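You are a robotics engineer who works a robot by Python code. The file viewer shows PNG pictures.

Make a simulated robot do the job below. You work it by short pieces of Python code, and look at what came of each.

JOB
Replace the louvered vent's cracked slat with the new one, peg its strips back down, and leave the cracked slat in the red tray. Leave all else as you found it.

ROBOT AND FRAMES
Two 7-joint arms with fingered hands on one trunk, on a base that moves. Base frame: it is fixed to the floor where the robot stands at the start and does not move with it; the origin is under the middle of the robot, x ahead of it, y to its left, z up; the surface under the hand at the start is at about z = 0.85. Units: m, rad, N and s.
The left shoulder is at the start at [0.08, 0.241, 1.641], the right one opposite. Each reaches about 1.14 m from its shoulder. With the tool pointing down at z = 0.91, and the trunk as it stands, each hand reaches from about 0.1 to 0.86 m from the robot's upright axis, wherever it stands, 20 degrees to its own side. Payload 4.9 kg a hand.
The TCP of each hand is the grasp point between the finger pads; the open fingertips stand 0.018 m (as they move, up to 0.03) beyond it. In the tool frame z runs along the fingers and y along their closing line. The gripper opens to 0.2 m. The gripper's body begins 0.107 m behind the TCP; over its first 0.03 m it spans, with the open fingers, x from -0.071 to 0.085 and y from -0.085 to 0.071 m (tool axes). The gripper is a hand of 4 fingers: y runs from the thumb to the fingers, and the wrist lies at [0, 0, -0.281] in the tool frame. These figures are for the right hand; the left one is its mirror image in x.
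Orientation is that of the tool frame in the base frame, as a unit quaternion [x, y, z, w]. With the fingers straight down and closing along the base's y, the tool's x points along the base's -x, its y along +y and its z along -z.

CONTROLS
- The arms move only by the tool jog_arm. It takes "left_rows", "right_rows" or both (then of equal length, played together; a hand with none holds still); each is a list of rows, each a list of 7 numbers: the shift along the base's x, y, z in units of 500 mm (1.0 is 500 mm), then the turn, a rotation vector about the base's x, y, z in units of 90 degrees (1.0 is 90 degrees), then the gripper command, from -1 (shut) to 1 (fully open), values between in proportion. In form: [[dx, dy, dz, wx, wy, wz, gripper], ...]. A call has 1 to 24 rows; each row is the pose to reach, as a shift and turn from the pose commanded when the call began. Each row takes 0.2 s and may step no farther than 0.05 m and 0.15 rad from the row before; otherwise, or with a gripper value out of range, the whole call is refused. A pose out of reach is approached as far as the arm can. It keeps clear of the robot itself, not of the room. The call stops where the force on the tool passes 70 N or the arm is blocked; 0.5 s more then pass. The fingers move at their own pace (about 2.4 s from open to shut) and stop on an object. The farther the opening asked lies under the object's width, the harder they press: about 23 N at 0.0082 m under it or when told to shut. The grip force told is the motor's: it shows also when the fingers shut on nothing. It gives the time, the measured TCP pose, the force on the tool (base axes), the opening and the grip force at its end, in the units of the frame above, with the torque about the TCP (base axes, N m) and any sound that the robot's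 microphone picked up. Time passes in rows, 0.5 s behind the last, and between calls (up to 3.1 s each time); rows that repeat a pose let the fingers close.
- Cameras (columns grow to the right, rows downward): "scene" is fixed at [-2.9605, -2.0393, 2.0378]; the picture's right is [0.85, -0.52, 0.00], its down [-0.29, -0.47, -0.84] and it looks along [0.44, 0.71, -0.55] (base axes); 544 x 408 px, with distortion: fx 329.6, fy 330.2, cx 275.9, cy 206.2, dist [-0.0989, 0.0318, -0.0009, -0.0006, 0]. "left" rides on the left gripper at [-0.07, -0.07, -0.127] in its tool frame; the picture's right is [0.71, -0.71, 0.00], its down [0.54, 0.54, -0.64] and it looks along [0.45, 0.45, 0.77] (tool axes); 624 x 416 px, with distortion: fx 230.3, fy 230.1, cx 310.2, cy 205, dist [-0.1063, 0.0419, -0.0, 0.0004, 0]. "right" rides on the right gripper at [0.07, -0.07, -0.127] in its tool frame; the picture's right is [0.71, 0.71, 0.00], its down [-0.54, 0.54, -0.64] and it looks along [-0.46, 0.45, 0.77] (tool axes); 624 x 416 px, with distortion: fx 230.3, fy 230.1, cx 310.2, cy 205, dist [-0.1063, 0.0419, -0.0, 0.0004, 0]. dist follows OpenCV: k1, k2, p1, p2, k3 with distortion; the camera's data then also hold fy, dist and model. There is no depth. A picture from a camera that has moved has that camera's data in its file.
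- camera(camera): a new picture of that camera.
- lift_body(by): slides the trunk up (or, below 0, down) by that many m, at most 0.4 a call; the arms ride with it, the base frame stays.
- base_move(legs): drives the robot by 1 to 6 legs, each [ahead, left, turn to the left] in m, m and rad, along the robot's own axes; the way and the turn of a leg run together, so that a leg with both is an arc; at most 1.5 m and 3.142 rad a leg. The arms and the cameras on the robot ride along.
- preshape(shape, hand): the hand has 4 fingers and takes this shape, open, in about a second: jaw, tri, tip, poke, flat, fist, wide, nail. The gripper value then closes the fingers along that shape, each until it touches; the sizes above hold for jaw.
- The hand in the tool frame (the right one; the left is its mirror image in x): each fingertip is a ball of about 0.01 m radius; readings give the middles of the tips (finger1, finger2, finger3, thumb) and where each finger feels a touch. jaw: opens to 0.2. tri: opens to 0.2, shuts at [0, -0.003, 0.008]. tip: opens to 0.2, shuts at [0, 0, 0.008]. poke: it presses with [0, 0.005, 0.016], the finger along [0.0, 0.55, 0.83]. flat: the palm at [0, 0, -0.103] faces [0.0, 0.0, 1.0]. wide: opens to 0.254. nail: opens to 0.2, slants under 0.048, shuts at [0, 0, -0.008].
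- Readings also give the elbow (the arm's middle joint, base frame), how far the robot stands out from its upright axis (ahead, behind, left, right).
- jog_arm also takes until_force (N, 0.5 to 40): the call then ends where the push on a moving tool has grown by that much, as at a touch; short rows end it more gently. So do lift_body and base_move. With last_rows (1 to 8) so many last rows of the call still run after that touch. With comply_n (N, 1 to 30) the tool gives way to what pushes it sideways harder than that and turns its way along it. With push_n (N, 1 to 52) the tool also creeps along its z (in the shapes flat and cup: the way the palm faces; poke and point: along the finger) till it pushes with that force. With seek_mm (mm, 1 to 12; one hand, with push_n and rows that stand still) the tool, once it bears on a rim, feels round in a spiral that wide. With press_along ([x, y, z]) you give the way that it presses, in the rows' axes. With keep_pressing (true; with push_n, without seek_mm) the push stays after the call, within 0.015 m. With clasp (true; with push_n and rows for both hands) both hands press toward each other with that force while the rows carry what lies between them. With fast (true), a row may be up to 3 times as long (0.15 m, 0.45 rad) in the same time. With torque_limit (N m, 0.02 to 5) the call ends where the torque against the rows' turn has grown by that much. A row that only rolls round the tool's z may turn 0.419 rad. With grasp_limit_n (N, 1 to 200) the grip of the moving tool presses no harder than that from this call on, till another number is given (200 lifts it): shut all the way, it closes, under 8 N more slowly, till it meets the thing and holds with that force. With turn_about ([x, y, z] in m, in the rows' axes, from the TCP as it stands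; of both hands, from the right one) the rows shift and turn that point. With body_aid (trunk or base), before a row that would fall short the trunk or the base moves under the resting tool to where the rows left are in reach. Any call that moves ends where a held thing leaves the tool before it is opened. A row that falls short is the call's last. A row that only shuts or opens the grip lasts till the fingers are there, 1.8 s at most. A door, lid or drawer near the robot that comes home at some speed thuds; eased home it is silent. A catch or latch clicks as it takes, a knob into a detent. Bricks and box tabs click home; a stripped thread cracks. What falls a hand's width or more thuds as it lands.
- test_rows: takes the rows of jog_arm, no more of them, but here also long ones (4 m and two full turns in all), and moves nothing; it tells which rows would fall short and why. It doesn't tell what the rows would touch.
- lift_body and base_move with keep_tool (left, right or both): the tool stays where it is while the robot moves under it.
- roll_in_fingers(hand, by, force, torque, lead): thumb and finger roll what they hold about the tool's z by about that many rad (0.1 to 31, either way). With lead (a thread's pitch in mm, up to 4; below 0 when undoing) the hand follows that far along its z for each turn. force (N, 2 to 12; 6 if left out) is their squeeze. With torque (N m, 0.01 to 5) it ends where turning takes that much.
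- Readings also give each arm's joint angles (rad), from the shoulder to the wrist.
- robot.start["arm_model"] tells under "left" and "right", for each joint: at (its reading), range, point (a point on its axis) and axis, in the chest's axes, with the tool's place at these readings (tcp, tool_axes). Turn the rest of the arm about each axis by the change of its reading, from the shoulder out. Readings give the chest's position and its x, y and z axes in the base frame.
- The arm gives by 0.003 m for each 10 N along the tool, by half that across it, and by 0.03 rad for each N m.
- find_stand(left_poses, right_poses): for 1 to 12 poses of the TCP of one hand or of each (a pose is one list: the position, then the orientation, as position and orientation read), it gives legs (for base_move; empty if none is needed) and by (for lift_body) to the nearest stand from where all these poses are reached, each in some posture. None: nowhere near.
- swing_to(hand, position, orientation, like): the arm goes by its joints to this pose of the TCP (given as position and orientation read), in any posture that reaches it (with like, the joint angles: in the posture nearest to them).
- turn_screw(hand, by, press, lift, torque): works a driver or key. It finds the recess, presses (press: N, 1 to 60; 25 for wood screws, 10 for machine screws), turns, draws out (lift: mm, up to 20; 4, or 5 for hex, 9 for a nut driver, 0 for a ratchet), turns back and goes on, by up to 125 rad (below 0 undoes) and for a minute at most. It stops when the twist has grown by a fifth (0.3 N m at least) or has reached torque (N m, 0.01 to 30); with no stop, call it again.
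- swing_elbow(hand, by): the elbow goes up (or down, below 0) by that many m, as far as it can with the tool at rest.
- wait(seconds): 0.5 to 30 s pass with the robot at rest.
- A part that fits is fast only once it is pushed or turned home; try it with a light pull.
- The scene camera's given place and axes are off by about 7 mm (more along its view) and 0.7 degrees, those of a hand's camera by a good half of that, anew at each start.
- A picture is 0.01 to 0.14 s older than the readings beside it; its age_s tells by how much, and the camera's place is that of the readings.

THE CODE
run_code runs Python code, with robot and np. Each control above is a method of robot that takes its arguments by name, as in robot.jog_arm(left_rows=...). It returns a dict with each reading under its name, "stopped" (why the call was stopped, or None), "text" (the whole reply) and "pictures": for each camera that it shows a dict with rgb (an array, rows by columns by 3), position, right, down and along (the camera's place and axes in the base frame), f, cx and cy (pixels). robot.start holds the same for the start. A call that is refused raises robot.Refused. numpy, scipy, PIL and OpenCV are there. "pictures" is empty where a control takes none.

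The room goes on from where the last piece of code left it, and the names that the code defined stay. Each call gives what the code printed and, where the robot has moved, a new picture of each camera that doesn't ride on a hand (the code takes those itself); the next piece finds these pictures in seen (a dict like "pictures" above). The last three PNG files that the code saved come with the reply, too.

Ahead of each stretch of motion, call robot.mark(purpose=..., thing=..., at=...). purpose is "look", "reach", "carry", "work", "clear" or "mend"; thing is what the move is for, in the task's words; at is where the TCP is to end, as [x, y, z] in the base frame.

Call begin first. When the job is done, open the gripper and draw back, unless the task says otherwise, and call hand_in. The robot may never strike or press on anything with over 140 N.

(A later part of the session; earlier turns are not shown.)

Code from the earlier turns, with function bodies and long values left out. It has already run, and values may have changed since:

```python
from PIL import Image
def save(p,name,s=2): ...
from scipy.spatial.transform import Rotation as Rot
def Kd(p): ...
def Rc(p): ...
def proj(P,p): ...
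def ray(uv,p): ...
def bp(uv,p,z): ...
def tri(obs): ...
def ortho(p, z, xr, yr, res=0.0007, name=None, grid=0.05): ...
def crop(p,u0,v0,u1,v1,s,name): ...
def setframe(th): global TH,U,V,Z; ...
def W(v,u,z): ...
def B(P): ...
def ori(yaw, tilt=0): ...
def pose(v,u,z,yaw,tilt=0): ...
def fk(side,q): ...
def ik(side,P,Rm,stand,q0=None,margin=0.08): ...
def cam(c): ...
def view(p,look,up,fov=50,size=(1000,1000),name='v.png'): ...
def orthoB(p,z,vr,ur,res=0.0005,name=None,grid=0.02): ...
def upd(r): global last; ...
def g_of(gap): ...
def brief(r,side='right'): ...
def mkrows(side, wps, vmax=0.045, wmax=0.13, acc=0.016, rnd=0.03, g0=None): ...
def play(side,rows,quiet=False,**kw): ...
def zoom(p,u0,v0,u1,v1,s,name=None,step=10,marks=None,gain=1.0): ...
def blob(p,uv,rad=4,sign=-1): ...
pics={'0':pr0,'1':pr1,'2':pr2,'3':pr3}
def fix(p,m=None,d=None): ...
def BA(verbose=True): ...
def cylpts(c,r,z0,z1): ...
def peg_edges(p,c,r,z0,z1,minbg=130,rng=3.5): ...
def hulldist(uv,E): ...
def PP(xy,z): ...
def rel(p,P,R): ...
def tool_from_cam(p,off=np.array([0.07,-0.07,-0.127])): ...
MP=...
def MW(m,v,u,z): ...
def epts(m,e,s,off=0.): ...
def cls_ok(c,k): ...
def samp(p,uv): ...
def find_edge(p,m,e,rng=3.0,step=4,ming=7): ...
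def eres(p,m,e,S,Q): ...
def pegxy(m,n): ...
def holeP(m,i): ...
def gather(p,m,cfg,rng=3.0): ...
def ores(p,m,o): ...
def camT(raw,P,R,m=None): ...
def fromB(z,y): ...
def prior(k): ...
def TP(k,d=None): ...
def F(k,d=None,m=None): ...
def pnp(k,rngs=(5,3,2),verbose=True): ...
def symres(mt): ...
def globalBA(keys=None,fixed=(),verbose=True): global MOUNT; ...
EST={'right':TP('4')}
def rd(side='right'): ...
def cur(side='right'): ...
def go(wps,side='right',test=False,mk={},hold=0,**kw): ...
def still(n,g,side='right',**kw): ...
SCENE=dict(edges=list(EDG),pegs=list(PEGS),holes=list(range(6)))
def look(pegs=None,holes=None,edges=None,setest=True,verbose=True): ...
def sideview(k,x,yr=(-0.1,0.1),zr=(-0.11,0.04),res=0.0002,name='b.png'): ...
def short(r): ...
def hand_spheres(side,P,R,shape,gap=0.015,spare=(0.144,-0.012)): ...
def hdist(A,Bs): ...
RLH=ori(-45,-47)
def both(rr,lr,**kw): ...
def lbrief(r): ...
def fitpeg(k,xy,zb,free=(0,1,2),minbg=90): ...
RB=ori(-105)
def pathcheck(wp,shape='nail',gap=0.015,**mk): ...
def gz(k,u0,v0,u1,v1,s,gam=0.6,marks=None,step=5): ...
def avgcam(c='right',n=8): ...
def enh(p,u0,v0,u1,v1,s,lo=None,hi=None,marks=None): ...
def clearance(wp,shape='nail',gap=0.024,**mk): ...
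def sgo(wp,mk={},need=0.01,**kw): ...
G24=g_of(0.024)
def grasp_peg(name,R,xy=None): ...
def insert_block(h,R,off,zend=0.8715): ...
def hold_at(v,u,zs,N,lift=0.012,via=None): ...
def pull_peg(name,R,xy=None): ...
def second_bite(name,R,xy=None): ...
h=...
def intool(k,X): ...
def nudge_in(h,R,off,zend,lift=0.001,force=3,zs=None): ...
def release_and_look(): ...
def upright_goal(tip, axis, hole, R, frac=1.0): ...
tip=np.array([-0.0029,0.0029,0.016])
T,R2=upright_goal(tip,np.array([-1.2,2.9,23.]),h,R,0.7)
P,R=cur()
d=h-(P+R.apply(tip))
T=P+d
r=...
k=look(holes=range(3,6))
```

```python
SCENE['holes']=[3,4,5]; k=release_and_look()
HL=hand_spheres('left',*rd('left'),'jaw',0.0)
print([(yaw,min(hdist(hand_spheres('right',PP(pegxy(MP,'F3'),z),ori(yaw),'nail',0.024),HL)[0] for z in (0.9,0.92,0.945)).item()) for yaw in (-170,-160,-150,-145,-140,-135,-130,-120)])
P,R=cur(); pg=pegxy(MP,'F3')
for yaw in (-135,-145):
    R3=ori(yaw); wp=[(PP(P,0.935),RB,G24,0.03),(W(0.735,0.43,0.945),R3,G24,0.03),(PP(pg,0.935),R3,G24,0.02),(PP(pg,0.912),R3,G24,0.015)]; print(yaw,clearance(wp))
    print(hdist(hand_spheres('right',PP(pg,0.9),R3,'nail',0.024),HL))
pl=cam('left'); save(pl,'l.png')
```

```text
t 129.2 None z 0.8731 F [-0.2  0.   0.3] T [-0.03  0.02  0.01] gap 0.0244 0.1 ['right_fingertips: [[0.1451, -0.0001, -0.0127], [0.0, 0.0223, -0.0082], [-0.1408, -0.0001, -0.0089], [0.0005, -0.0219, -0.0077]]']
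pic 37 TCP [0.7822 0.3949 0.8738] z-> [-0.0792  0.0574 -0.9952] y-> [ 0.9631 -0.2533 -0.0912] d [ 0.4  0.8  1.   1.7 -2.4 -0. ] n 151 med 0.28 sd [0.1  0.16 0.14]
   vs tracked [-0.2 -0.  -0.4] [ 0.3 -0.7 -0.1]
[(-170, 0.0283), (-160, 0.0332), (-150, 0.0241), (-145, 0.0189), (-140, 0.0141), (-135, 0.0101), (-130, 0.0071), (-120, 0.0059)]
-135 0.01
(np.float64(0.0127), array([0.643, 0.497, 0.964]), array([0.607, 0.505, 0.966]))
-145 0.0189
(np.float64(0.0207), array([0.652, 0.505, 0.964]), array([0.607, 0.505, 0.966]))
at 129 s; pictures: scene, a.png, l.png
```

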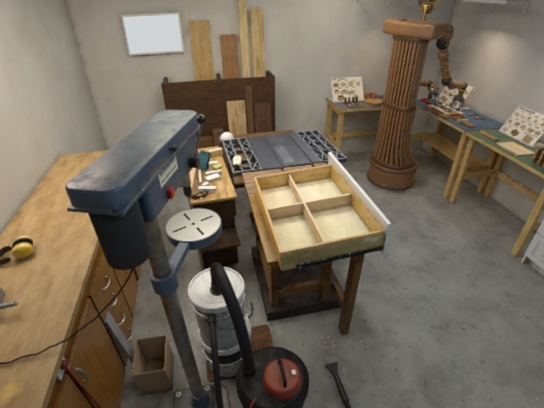

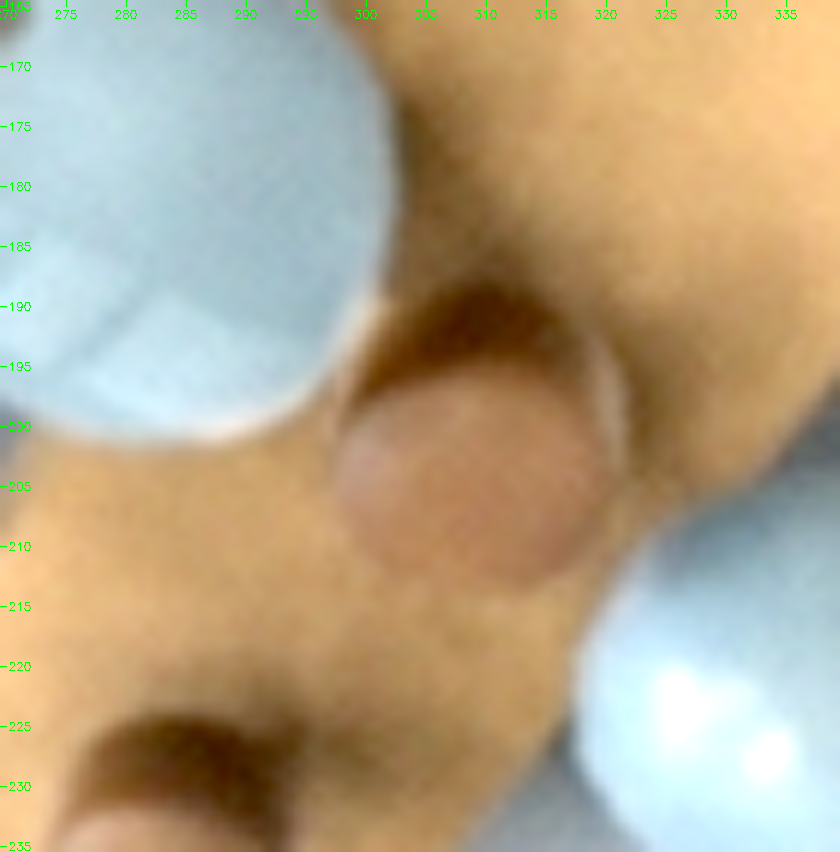

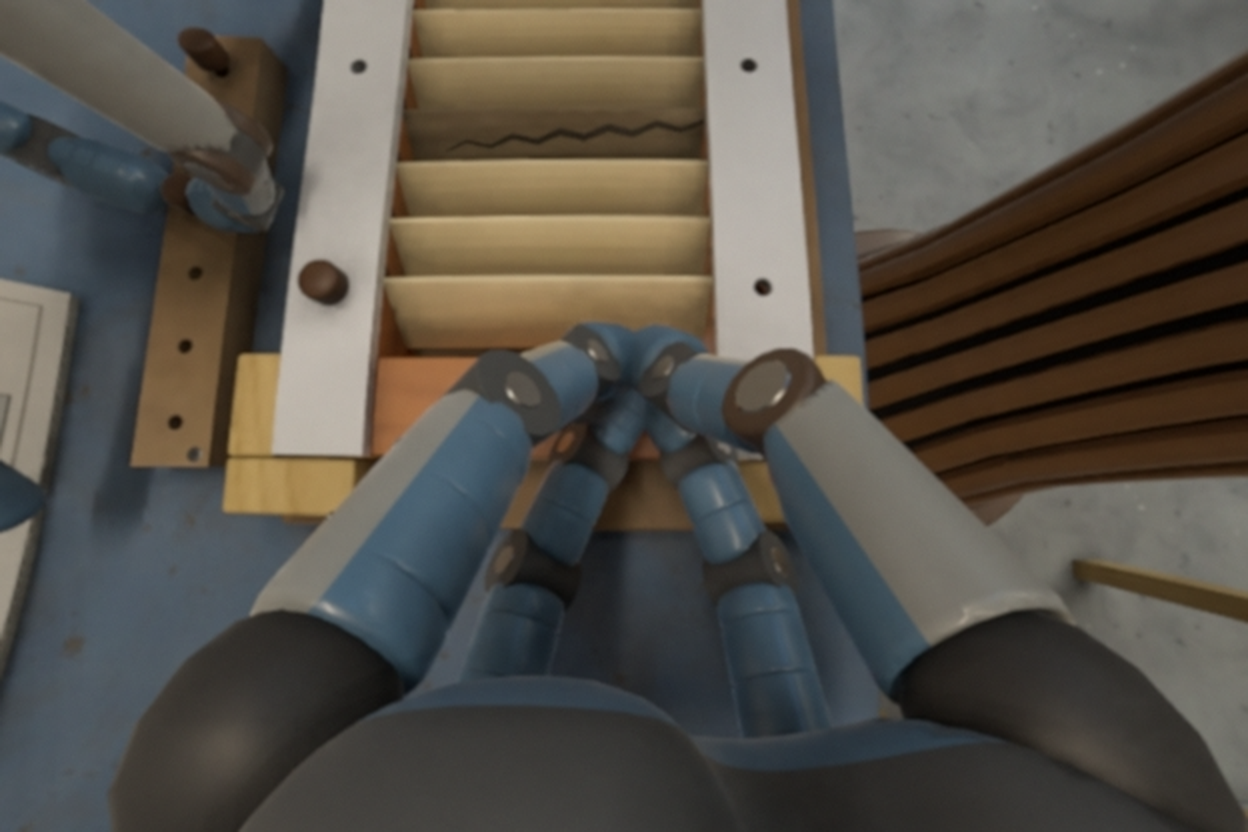

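```python
BOX={'blkF1':(0.709,0.7276,0.476,0.5375,0.8988),'blkF1b':(0.676,0.7276,0.517,0.5375,0.8988),'blkF0':(0.709,0.7276,0.1637,0.2251,0.8988),'blkF0b':(0.676,0.7276,0.1637,0.185,0.8988),
     'vent':(0.504,0.708,0.186,0.516,0.9003),'pegblock':(0.764,0.8004,0.3007,0.521,0.8682),'base':(0.478,0.735,0.16,0.541,0.860),'bench':(0.45,1.2,-0.4,0.9,0.85)}
def envdist(S):
    Q=B(S[:,:3]); out={}
    for n,(v0,v1,u0,u1,z) in BOX.items():
        d=np.sqrt(np.maximum(0,np.maximum(v0-Q[:,0],Q[:,0]-v1))**2+np.maximum(0,np.maximum(u0-Q[:,1],Q[:,1]-u1))**2+np.maximum(0,Q[:,2]-z)**2)-S[:,3]; out[n]=d.min()
    dn=(0.857-Q[:,0])*np.cos(0.53)+(Q[:,2]-0.85)*np.sin(0.53); out['card']=(np.hypot(np.maximum(dn,0),np.maximum(0,0.433-Q[:,1]))-S[:,3]).min()
    return out
def envcheck(wp,shape='nail',gap=0.024,**mk):
    rows=np.vstack([np.zeros(7),mkrows('right',wp,**mk)]); P0,R0=cur(); t=np.linspace(0,len(rows)-1,3*len(rows)); rows=np.stack([np.interp(t,np.arange(len(rows)),rows[:,j]) for j in range(7)],1)
    o=[envdist(hand_spheres('right',P0+rw[:3]*0.5,Rot.from_rotvec(rw[3:6]*np.pi/2)*R0,shape,gap)) for rw in rows]
    return {n:round(float(min(x[n] for x in o)),3) for n in o[0]}
R3=ori(-155); P,R=cur()
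wp=[(PP(P,0.935),RB,G24,0.03),(W(0.725,0.435,0.945),R3,G24,0.03),(PP(pg,0.935),R3,G24,0.02),(PP(pg,0.912),R3,G24,0.015)]
e=envcheck(wp); print(e,clearance(wp)); go(wp,test=True); assert e['card']>0.012
robot.mark(purpose='reach',thing='left peg of the far strip',at=PP(pg,0.9).tolist())
r=sgo(wp,quiet=True); short(r); lbrief(r)
k=look(); save(pics[k],'r.png'); print(B(fitpeg(k,pg,MP['zS'],free=(0,1))[0]),B(PP(pg,0)))
```

```text
{'blkF1': 0.023, 'blkF1b': 0.026, 'blkF0': 0.023, 'blkF0b': 0.06, 'vent': -0.008, 'pegblock': -0.001, 'base': 0.005, 'bench': 0.0, 'card': 0.038} 0.0289
17 rows every row is in reach
t 133.0 None z 0.9103 F [ 0.7 -0.7  0.4] T [0.03 0.01 0.  ] gap 0.0243 0.1 ['right_fingertips: [[0.1456, -0.0003, -0.0127], [0.0, 0.0223, -0.0082], [-0.1459, 0.0001, -0.0132], [0.0005, -0.0219, -0.0077]]']
L None [0.5722 0.4949 0.909 ] F [ 0.4  3.3 28.7] T [ 0.    0.21 -0.1 ] 0.0002 ['left_fingertips: [[-0.007, -0.0005, 0.0093], [0.0021, 0.0032, 0.0056], [0.008, -0.0051, 0.0067], [-0.0002, -0.0075, 0.0085]]', 'left_touch: [-, -, [0.0384, -0.0073, -0.0084], -]']
pic 38 TCP [0.6898 0.4514 0.9105] z-> [ 0.0059 -0.0048 -1.    ] y-> [ 0.4224 -0.9064  0.0068] d [-0.1  1.   0.2 -2.3 -2.7 -0.8] n 325 med 0.28 sd [0.06 0.08 0.16]
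   vs tracked [-0.4  0.8 -1.5] [-4.8 -5.9 -0.2]
[0.69004161 0.45009523 0.90032837] [0.69019732 0.45054854 0.        ]
at 133 s; pictures: scene, r.png
```

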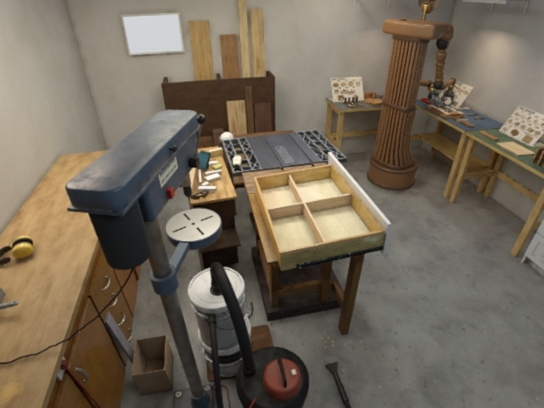

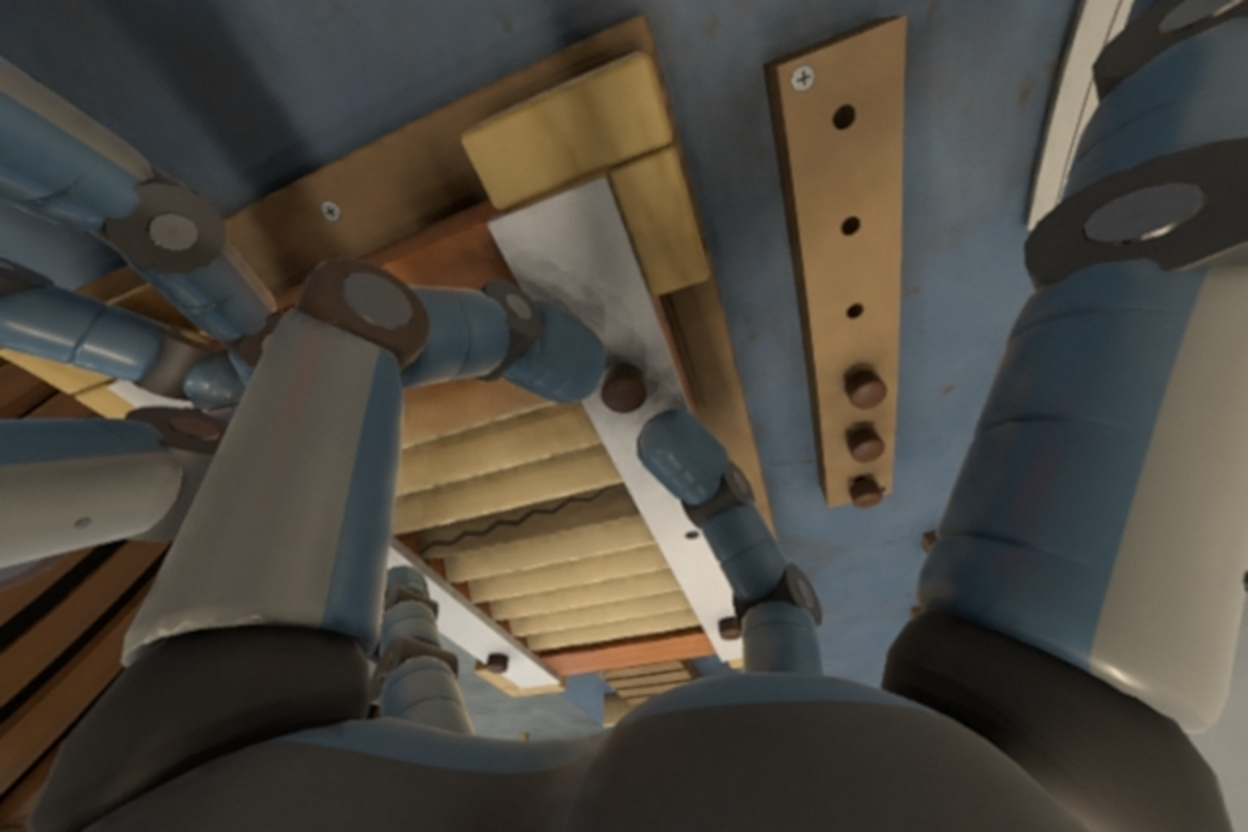

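```python
def pull_full(name,R):
    xy=pegxy(MP,name)
    if name in SCENE['pegs']: SCENE['pegs'].remove(name)
    robot.mark(purpose='reach',thing='peg of the strip',at=PP(xy,0.9).tolist())
    go([(PP(xy,0.9000),R,G24,0.008)],quiet=True)
    robot.mark(purpose='work',thing='peg of the strip',at=PP(xy,0.935).tolist())
    r=still(2,-1,quiet=True,push_n=8,grasp_limit_n=200); short(r)
    P=PP(xy,0.8985); EST['right']=(P,R)
    r=go([(P+Z*0.0105,R,-1,0.004)],quiet=True,mk=dict(acc=0.004)); short(r)
    if 'pop' not in r['text']:
        r=still(2,g_of(0.023),quiet=True); short(r)
        r=go([(PP(xy,0.9008),R,g_of(0.023),0.006)],quiet=True); short(r)
        r=still(2,-1,quiet=True,push_n=4); short(r)
        P=PP(xy,0.900); EST['right']=(P,R)
        r=go([(P+Z*0.012,R,-1,0.003)],quiet=True,mk=dict(acc=0.003)); short(r)
    lbrief(r)
    k=look(); Image.fromarray(gz(k,280,165,340,230,11,marks=proj(cylpts(xy,MP['rP'],MP['zS']+0.001,MP['zT'])[::2],F(k)))).save('a.png'); return k,r
k,r=pull_full('F3',R3)
def to_block(wp,i,R):
    global h,k
    h=holeP(MP,i); robot.mark(purpose='carry',thing='peg to the peg block',at=(h+Z*0.003).tolist())
    wp=wp+[(h-R.apply([-0.0018,0.001,0])+Z*0.07,R,-1,0.03),(h-R.apply([-0.0018,0.001,0])+Z*0.029,R,-1,0.015)]
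    e=envcheck(wp,gap=0.012); print(e); assert e['card']>0.008
    r=sgo(wp,quiet=True); short(r)
    k=look(holes=range(i+1,6)); Image.fromarray(enh(pics[k],292,165,328,222,18,marks=proj(h,F(k)))).save('b.png'); print(proj(h,F(k)),intool(k,h))
if 'pop' in r['text']:
    P,R=cur(); to_block([(PP(P,0.945),R3,-1,0.02),(W(0.73,0.435,0.95),ori(-140),-1,0.03)],3,RB)
```

```text
t 135.9 None z 0.8992 F [0.4 0.3 8.4] T [-0.26  0.4  -0.14] gap 0.0149 22.8 ['right_fingertips: [[0.1167, 0.0014, 0.0068], [0.0008, 0.0152, -0.0098], [-0.1264, -0.0012, 0.0012], [-0.0005, -0.0147, -0.0097]]', 'right_touch: [-, [0.0007, 0.0084, -0.0052], [-0.128, 0.0016, 0.0089], [0.0006, -0.008, -0.0087]]']
t 137.3 stopped in row 3 (left hand): the force on the tool passed its limit at 88 N (the readings are from after the stop); the commanded pose is now the measured one z 0.9058 F [0.4 0.4 0.3] T [-0.08 -0.03  0.01] gap 0.0061 22.7 ['right_fingertips: [[0.1159, 0.0004, 0.005], [0.0008, 0.0117, -0.0097], [-0.1153, -0.0009, 0.0071], [-0.0004, -0.0114, -0.0087]]', 'right_touch: [-, [-0.0005, 0.0078, -0.0022], -, [0.0002, -0.0067, -0.003]]']
t 139.0 None z 0.9051 F [0.3 0.2 0.5] T [ 0.01  0.01 -0.02] gap 0.0228 0.1 ['right_fingertips: [[0.1449, 0.0001, -0.014], [0.0002, 0.0212, -0.0085], [-0.145, 0.0, -0.0139], [-0.0002, -0.0207, -0.0083]]']
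t 139.9 None z 0.902 F [-0.5 -1.9  3. ] T [-0.02 -0.01  0.02] gap 0.0231 0.0 ['right_fingertips: [[0.1452, 0.0003, -0.0129], [-0.0015, 0.0216, -0.0082], [-0.145, 0.0, -0.0139], [-0.0002, -0.0207, -0.0083]]', 'right_touch: [-, [-0.0008, 0.0214, 0.001], -, [-0.0001, -0.0211, 0.0015]]']
t 140.8 None z 0.9016 F [ 0.9 -0.7  2.9] T [-0.02  0.    0.03] gap 0.0144 22.9 ['right_fingertips: [[0.1446, -0.0008, -0.0135], [-0.0007, 0.0166, -0.0092], [-0.1442, -0.0002, -0.0123], [-0.0004, -0.0144, -0.0093]]', 'right_touch: [-, [-0.001, 0.0105, -0.0094], -, [0.0007, -0.0077, -0.007]]']
t 142.3 None z 0.9118 F [0.4 0.1 0.7] T [-0.01  0.04 -0.04] gap 0.0104 10.6 ['right_fingertips: [[0.1138, -0.0012, 0.006], [-0.0006, 0.0139, -0.0094], [-0.1158, 0.0002, 0.0059], [-0.0003, -0.0134, -0.0096]]', 'right_touch: [-, [-0.0012, 0.008, -0.0104], -, [-0.0005, -0.0082, -0.0095]]', 'heard: pop']
L None [0.577  0.4949 0.9142] F [-0.4 -0.  11.5] T [0.02 0.01 0.01] 0.0011 ['left_fingertips: [[-0.0133, -0.0005, 0.01], [0.0017, 0.0083, 0.007], [0.0121, -0.0068, 0.0092], [0.0002, -0.0085, 0.007]]', 'left_touch: [-, [0.0067, 0.0129, 0.0114], [0.013, -0.0036, 0.0108], -]']
pic 39 TCP [0.69   0.4519 0.9113] z-> [ 0.0022  0.0021 -1.    ] y-> [ 0.4228 -0.9062 -0.001 ] d [-0.5  0.6 -0.6 -1.2 -2.6  2.9] n 287 med 0.22 sd [0.07 0.07 0.17]
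   vs tracked [-0.2  1.4 -0.7] [ 2.1 -2.2  0.2]
{'blkF1': 0.022, 'blkF1b': 0.028, 'blkF0': 0.057, 'blkF0b': 0.096, 'vent': -0.009, 'pegblock': 0.013, 'base': 0.022, 'bench': 0.028, 'card': 0.047}
t 146.0 None z 0.898 F [-0.1 -0.  -0.6] T [-0.02 -0.02 -0.03] gap 0.0089 10.1 ['right_fingertips: [[0.1156, -0.0001, 0.0059], [-0.0001, 0.0131, -0.0084], [-0.1148, -0.0004, 0.0062], [-0.0003, -0.0134, -0.0096]]', 'right_touch: [-, [-0.0008, 0.0077, -0.0096], -, [-0.0007, -0.0081, -0.0083]]']
pic 40 TCP [0.783  0.4292 0.8977] z-> [-0.0094  0.0074 -0.9999] y-> [ 0.9639 -0.2662 -0.011 ] d [ 0.9  0.8 -0.5  6.1  4.  -2.3] n 171 med 0.6 sd [0.09 0.1  0.17]
   vs tracked [ 1.2 -1.1  0.5] [ 7.3  9.4 -7.6]
[309.07223949 174.60027816] [-1.2 -0.1 29.5]
at 146 s; hardest force stop 88 N; pictures: scene, a.png, b.png
```

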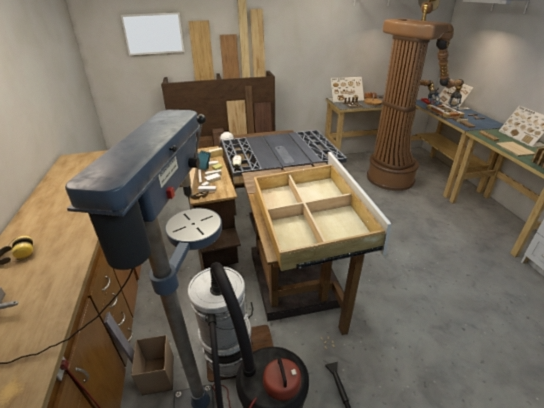

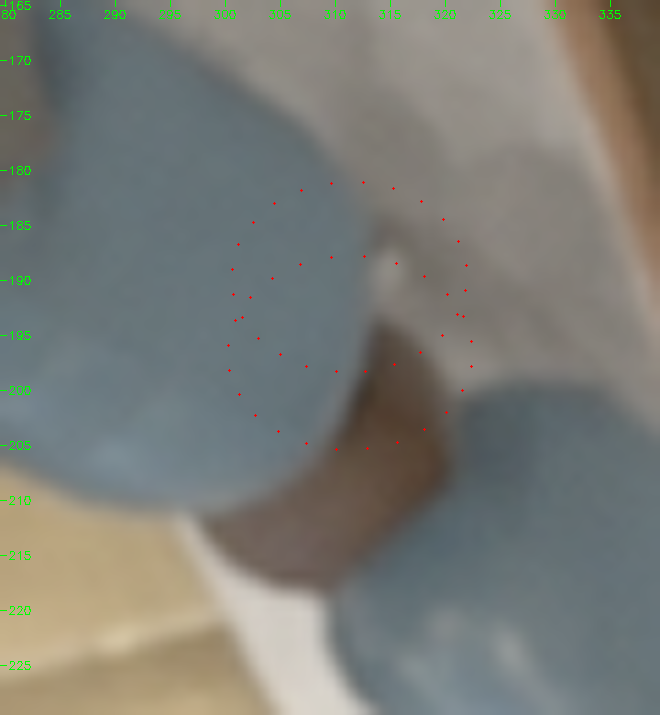

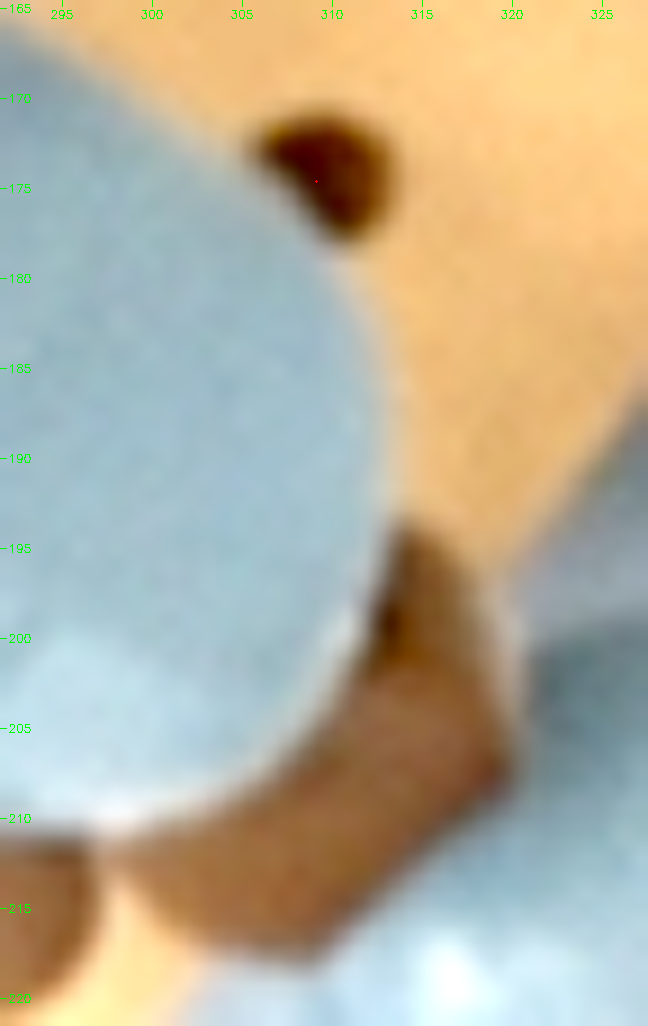

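```python
save(cam('left'),'l.png')
good=[k_ for k_ in pics if k_ in ('0','1','2','3','4','5','7','10','16','17','18','20','25','26','27','30','31','34','35','38','40')]
import time; t0=time.time()
SD=np.r_[[0.0009]*3,[0.003]*3]
globalBA(good)
for k_ in good: pnp(k_,rngs=(2.5,),verbose=False)
globalBA(good); print(time.time()-t0)
```

```text
mount [-0.4 -0.5  5.5 -2.2 -1.5 -2. ] sd [0.2 0.9 1.  0.8 0.9 0.9]
{'th': -0.004, 'zS': 0.9008, 'zF': 0.8946, 'zB': 0.8994, 'vNo': 0.5035, 'vNi': 0.5418, 'vFi': 0.6717, 'vFo': 0.7079, 'u0': 0.1847, 'u1': 0.5155, 'uR0o': 0.1848, 'uR0i': 0.2232, 'uR1i': 0.4776, 'uR1o': 0.5158, 'ub1': 0.5374, 'ub0': 0.1632, 'vbF': 0.7272, 'vbFi': 0.6754, 'vbNi': 0.537, 'ub1i': 0.4762, 'ub0i': 0.2252, 'zP': 0.8687, 'vP0': 0.7636, 'vP1': 0.8, 'uP0': 0.3006, 'uP1': 0.5215, 'hv': 0.7819, 'hu': 0.3205, 'hd': 0.0361, 'pvN': 0.5234, 'pvF': 0.6899, 'pu': 0.3503, 'pd': 0.1002, 'rP': 0.0077, 'zT': 0.91}
[[-0.1 -0.4 -0.1 -0.3 -0.3  0.2]
 [-0.2 -0.1  0.1  3.   0.1  1.6]
 [ 0.9 -0.5  0.4  2.7 -1.5 -0.9]
 [-0.6 -0.   0.1  0.4  1.5 -0.3]
 [ 0.3 -0.6  0.3  0.6  1.5  0.3]
 [ 0.4 -0.5 -0.3  0.6  0.9 -1.1]
 [ 0.1  0.   1.1  1.9  3.7 -0.2]
 [ 0.5 -0.4  0.1  1.4  1.7 -1. ]
 [-0.7 -0.1 -0.2 -1.3 -0.1 -0.3]
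 [-0.3  0.1 -0.4 -0.7 -0.4 -0.3]
 [-0.5  0.   0.6 -0.5 -0.3 -0.6]
 [-0.2  0.6 -0.2  0.5  1.5  1.1]
 [ 0.1 -0.6 -0.4 -2.2 -0.4 -0.2]
 [ 0.3  0.5 -0.5 -0.7  1.1  1. ]
 [ 0.3  0.2 -0.6 -0.4  0.8 -0.7]
 [ 0.5  0.7 -0.4  0.4 -2.7  0.6]
 [ 0.2  0.3  1.   0.  -1.1  0.6]
 [ 0.   0.2  0.1  0.5 -2.7  1. ]
 [-0.3 -0.1 -0.1 -0.3 -3.6 -0.2]
 [-0.5  0.5  0.3  0.3  0.1  0.3]
 [ 1.   0.7 -0.8  0.3  4.5 -1.9]]
mount [-0.4 -0.3  5.3 -2.1 -1.4 -2. ] sd [0.2 0.9 1.  0.8 0.9 0.9]
{'th': -0.004, 'zS': 0.9011, 'zF': 0.895, 'zB': 0.8997, 'vNo': 0.5035, 'vNi': 0.5418, 'vFi': 0.6717, 'vFo': 0.7079, 'u0': 0.1846, 'u1': 0.5155, 'uR0o': 0.1847, 'uR0i': 0.2232, 'uR1i': 0.4776, 'uR1o': 0.5158, 'ub1': 0.5375, 'ub0': 0.1632, 'vbF': 0.7273, 'vbFi': 0.6754, 'vbNi': 0.537, 'ub1i': 0.4762, 'ub0i': 0.2253, 'zP': 0.8691, 'vP0': 0.7636, 'vP1': 0.7999, 'uP0': 0.3007, 'uP1': 0.5215, 'hv': 0.7818, 'hu': 0.3204, 'hd': 0.0362, 'pvN': 0.5234, 'pvF': 0.6899, 'pu': 0.3503, 'pd': 0.1002, 'rP': 0.0077, 'zT': 0.9104}
[[-0.1 -0.4 -0.2 -0.3 -0.3  0.3]
 [-0.2 -0.2  0.1  3.2  0.4  1.8]
 [ 1.  -0.5  0.4  2.8 -1.4 -0.7]
 [-0.6  0.   0.1  0.5  1.5 -0.3]
 [ 0.3 -0.6  0.4  0.7  1.9  0.2]
 [ 0.4 -0.5 -0.3  0.7  0.8 -1.1]
 [-0.   0.   1.2  2.   3.6  0.1]
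 [ 0.5 -0.4  0.1  1.4  1.5 -1.1]
 [-0.8 -0.2 -0.2 -1.6  0.  -0.5]
 [-0.5  0.1 -0.4 -1.2 -0.9 -0.9]
 [-0.5  0.   0.6 -0.5 -0.2 -0.6]
 [-0.3  0.6 -0.2  0.5  1.7  1.1]
 [ 0.1 -0.6 -0.4 -2.1 -0.2 -0.1]
 [ 0.3  0.5 -0.5 -0.8  1.1  1.1]
 [ 0.4  0.3 -0.6 -0.3  0.8 -0.6]
 [ 0.5  0.7 -0.4  0.5 -2.5  0.7]
 [ 0.2  0.2  1.  -0.3 -1.1  0.5]
 [ 0.1  0.2  0.1  0.8 -2.5  1. ]
 [-0.3 -0.  -0.2 -0.1 -3.3 -0. ]
 [-0.5  0.5  0.3  0.3  0.1  0.4]
 [ 1.   0.8 -0.9  0.1  4.8 -2.3]]
61.93720769882202
at 146 s; pictures: l.png
```

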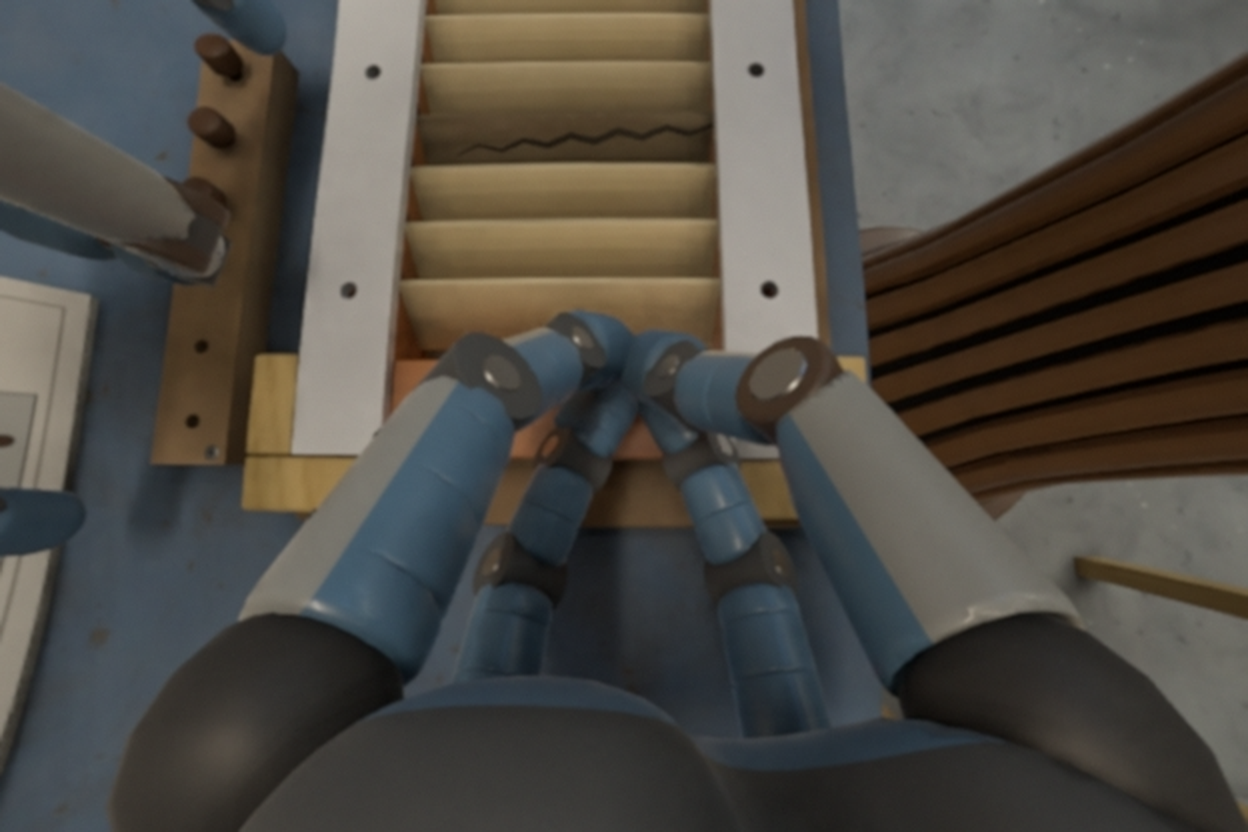

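```python
def peg_in(h,tip,Rw,depth=0.012,force=2.5,holes=None,pre=True):
    tip=np.array(tip)
    if pre:
        go([(h-Rw.apply(tip)+Z*0.0035,Rw,-1,0.005)],quiet=True,mk=dict(acc=0.004))
        k=look(holes=holes)
    P,R=cur(); d=h-(P+R.apply(tip)); print('tip to hole',(B(d)*1000).round(1)); T=P+d
    r=go([(T+Z*0.0015,R,-1,0.0015),(T-Z*0.003,R,-1,0.001),(T-Z*depth,R,-1,0.004)],until_force=force,mk=dict(rnd=0.0006,acc=0.004),quiet=True); short(r)
    k=look(holes=holes); print(proj(h,F(k)),intool(k,h))
    Image.fromarray(enh(pics[k],288,165,330,226,16,marks=proj(h,F(k)))).save('b.png'); return r
h=holeP(MP,3); EST['right']=pnp('40',rngs=(3,2))
robot.mark(purpose='carry',thing='peg to the peg block',at=(h+Z*0.003).tolist())
r=peg_in(h,(-0.0020,0.0005,0.0143),RB,holes=[4,5])
```

```text
pic 40 TCP [0.7831 0.4292 0.8972] z-> [-0.0095  0.0022 -1.    ] y-> [ 0.9639 -0.2661 -0.0097] d [ 1.1  0.7 -0.9  1.2  5.7 -2.3] n 174 med 0.33 sd [0.07 0.11 0.14]
pic 41 TCP [0.7802 0.4298 0.8897] z-> [ 0.0137  0.0016 -0.9999] y-> [ 0.9674 -0.253   0.0129] d [-0.8  0.3  1.4 -2.6 -9.   2.3] n 150 med 0.31 sd [0.08 0.07 0.18]
   vs tracked [-1.9 -0.5  2.8] [  1.6 -13.7   6. ]
tip to hole [ 1.7  0.5 -6.3]
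t 150.2 stopped in row 11 (right hand): the force on the tool changed by as much as was asked; the commanded pose now lies on the row's line, as far along as the tool got z 0.8704 F [-1.4  1.5  1.2] T [0.01 0.03 0.  ] gap 0.0088 13.4 ['right_fingertips: [[0.1158, 0.0012, 0.0058], [-0.0001, 0.0131, -0.0084], [-0.1158, -0.0012, 0.0055], [-0.0006, -0.012, -0.0096]]', 'right_touch: [-, [0.0003, 0.0076, -0.0099], -, [-0.001, -0.0068, -0.0089]]']
pic 42 TCP [0.7839 0.4299 0.8697] z-> [-0.0034  0.0027 -1.    ] y-> [ 0.9665 -0.2565 -0.004 ] d [ 0.6 -0.1 -1.3  3.7  6.4 -0.9] n 149 med 0.37 sd [0.05 0.07 0.12]
   vs tracked [ 1.5  0.5 -0.7] [ 2.6  6.2 -1.5]
[306.9696092  197.14972151] [-2.  -1.3  0.6]
at 150 s; pictures: scene, b.png
```

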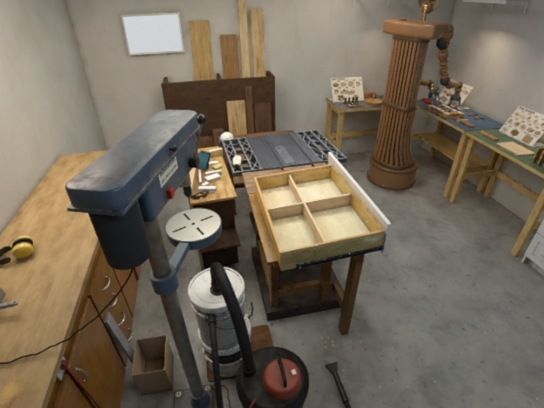

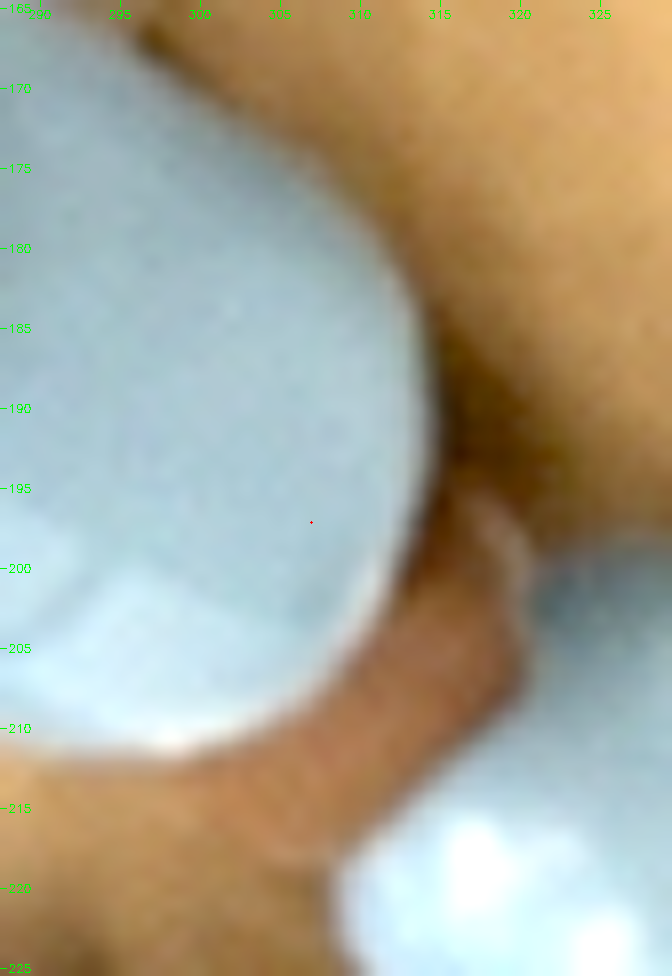

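```python
SCENE['holes']=[4,5]; k=release_and_look()
def pad(rows,n,front=0):
    z=np.r_[np.zeros(6),rows[0,6]]; rows=np.vstack([np.tile(z,(front,1)),rows]); return np.vstack([rows]+[rows[-1:]]*(n-len(rows)))
def both_clear(rr,lr,shape='nail',gap=0.024):
    Pr,Rr=cur('right'); Pl,Rl=cur('left'); t=np.linspace(0,len(rr)-1,2*len(rr)); I=lambda A:np.stack([np.interp(t,np.arange(len(A)),A[:,j]) for j in range(7)],1)
    return min(hdist(hand_spheres('right',Pr+a[:3]*0.5,Rot.from_rotvec(a[3:6]*np.pi/2)*Rr,shape,gap),hand_spheres('left',Pl+b[:3]*0.5,Rot.from_rotvec(b[3:6]*np.pi/2)*Rl,'jaw',0))[0] for a,b in zip(I(rr),I(lr)))
def go2(wr,wl,delay_l=0,delay_r=0,mkl=dict(vmax=0.03,rnd=0.016),mkr={},need=0.015,**kw):
    rr=mkrows('right',wr,**mkr); lr=mkrows('left',wl,**mkl); n=max(len(rr)+delay_r,len(lr)+delay_l); rr=pad(rr,n,delay_r); lr=pad(lr,n,delay_l)
    c=both_clear(rr,lr); print('rows',n,'clearance',c)
    if c<need or n>24: raise RuntimeError('no')
    r=both(rr,lr,**kw); short(r); lbrief(r)
    if r['stopped']: EST['right']=rd(); EST['left']=rd('left')
    else: EST['right']=(wr[-1][0],wr[-1][1]); EST['left']=(wl[-1][0],wl[-1][1])
    return r
R1=ori(-45); pg=pegxy(MP,'N1'); P,R=cur(); EST['left']=(rd('left')[0],RLH); Pl=B(EST['left'][0])
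wr=[(PP(P,0.94),RB,G24,0.03),(W(0.745,0.29,0.95),ori(-85),G24),(W(0.60,0.24,0.95),ori(-55),G24),(PP(pg,0.94),R1,G24,0.03),(PP(pg,0.912),R1,G24,0.015)]
wl=[(W(Pl[0],Pl[1],0.94),RLH,-1),(W(0.524,0.40,0.94),RLH,-1),(W(0.524,0.395,0.924),RLH,-1,0.01)]
print(envcheck(wr)); go(wr,test=True); go(wl,side='left',test=True)
robot.mark(purpose='reach',thing='right peg of the near strip',at=PP(pg,0.9).tolist())
r=go2(wr,wl,delay_l=8)
k=look(); save(pics[k],'r.png'); print(B(fitpeg(k,pg,MP['zS'],free=(0,1))[0]),B(PP(pg,0))); save(cam('left'),'l.png')
```

```text
t 151.7 None z 0.8702 F [-0.5  0.1  0.6] T [0.02 0.02 0.01] gap 0.0236 0.1 ['right_fingertips: [[0.1442, 0.0002, -0.0115], [-0.0006, 0.0208, -0.0088], [-0.1441, 0.0002, -0.012], [-0.0003, -0.0219, -0.0076]]']
pic 43 TCP [0.7844 0.4296 0.8696] z-> [-0.003   0.0027 -1.    ] y-> [ 0.9665 -0.2567 -0.0036] d [ 0.5 -0.1 -1.2  3.5  6.1 -1. ] n 158 med 0.35 sd [0.05 0.07 0.12]
   vs tracked [ 0.5 -0.2 -0.1] [-0.1 -0.4 -0.2]
{'blkF1': 0.019, 'blkF1b': 0.059, 'blkF0': 0.032, 'blkF0b': 0.032, 'vent': 0.005, 'pegblock': -0.003, 'base': 0.008, 'bench': -0.0, 'card': 0.031}
16 rows every row is in reach
7 rows every row is in reach
left fingertips at the last pose, as now bent (base frame): [[0.625, 0.195, 0.922], [0.629, 0.206, 0.91], [0.613, 0.212, 0.909], [0.611, 0.202, 0.921]]
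rows 16 clearance 0.0618
t 155.4 None z 0.9122 F [-0.2  0.2  0.9] T [0.02 0.02 0.01] gap 0.0236 0.0 ['right_fingertips: [[0.1462, 0.0002, -0.0129], [-0.0006, 0.0208, -0.0088], [-0.1466, -0.0003, -0.014], [-0.0003, -0.0219, -0.0076]]']
L None [0.5229 0.396  0.922 ] F [1.1 1.6 4.4] T [0.01 0.   0.  ] 0.0003 ['left_fingertips: [[-0.0118, -0.0007, 0.0095], [-0.0018, 0.0118, 0.0086], [0.0107, -0.0002, 0.0081], [-0.0004, -0.0101, 0.0094]]', 'left_touch: [-, -, [0.0115, 0.002, 0.0125], -]']
pic 44 TCP [0.521  0.253  0.9132] z-> [ 0.0036  0.0084 -1.    ] y-> [0.7076 0.7065 0.0085] d [-0.5  0.3  0.7  0.8  3.4 -1.7] n 166 med 0.3 sd [0.44 0.47 0.61]
   vs tracked [-2.   2.6  1.2] [ 8.4 -3.6 -0.7]
[0.52256934 0.25042744 0.9011442 ] [0.52299378 0.25041096 0.        ]
at 155 s; pictures: scene, a.png, r.png, l.png
```

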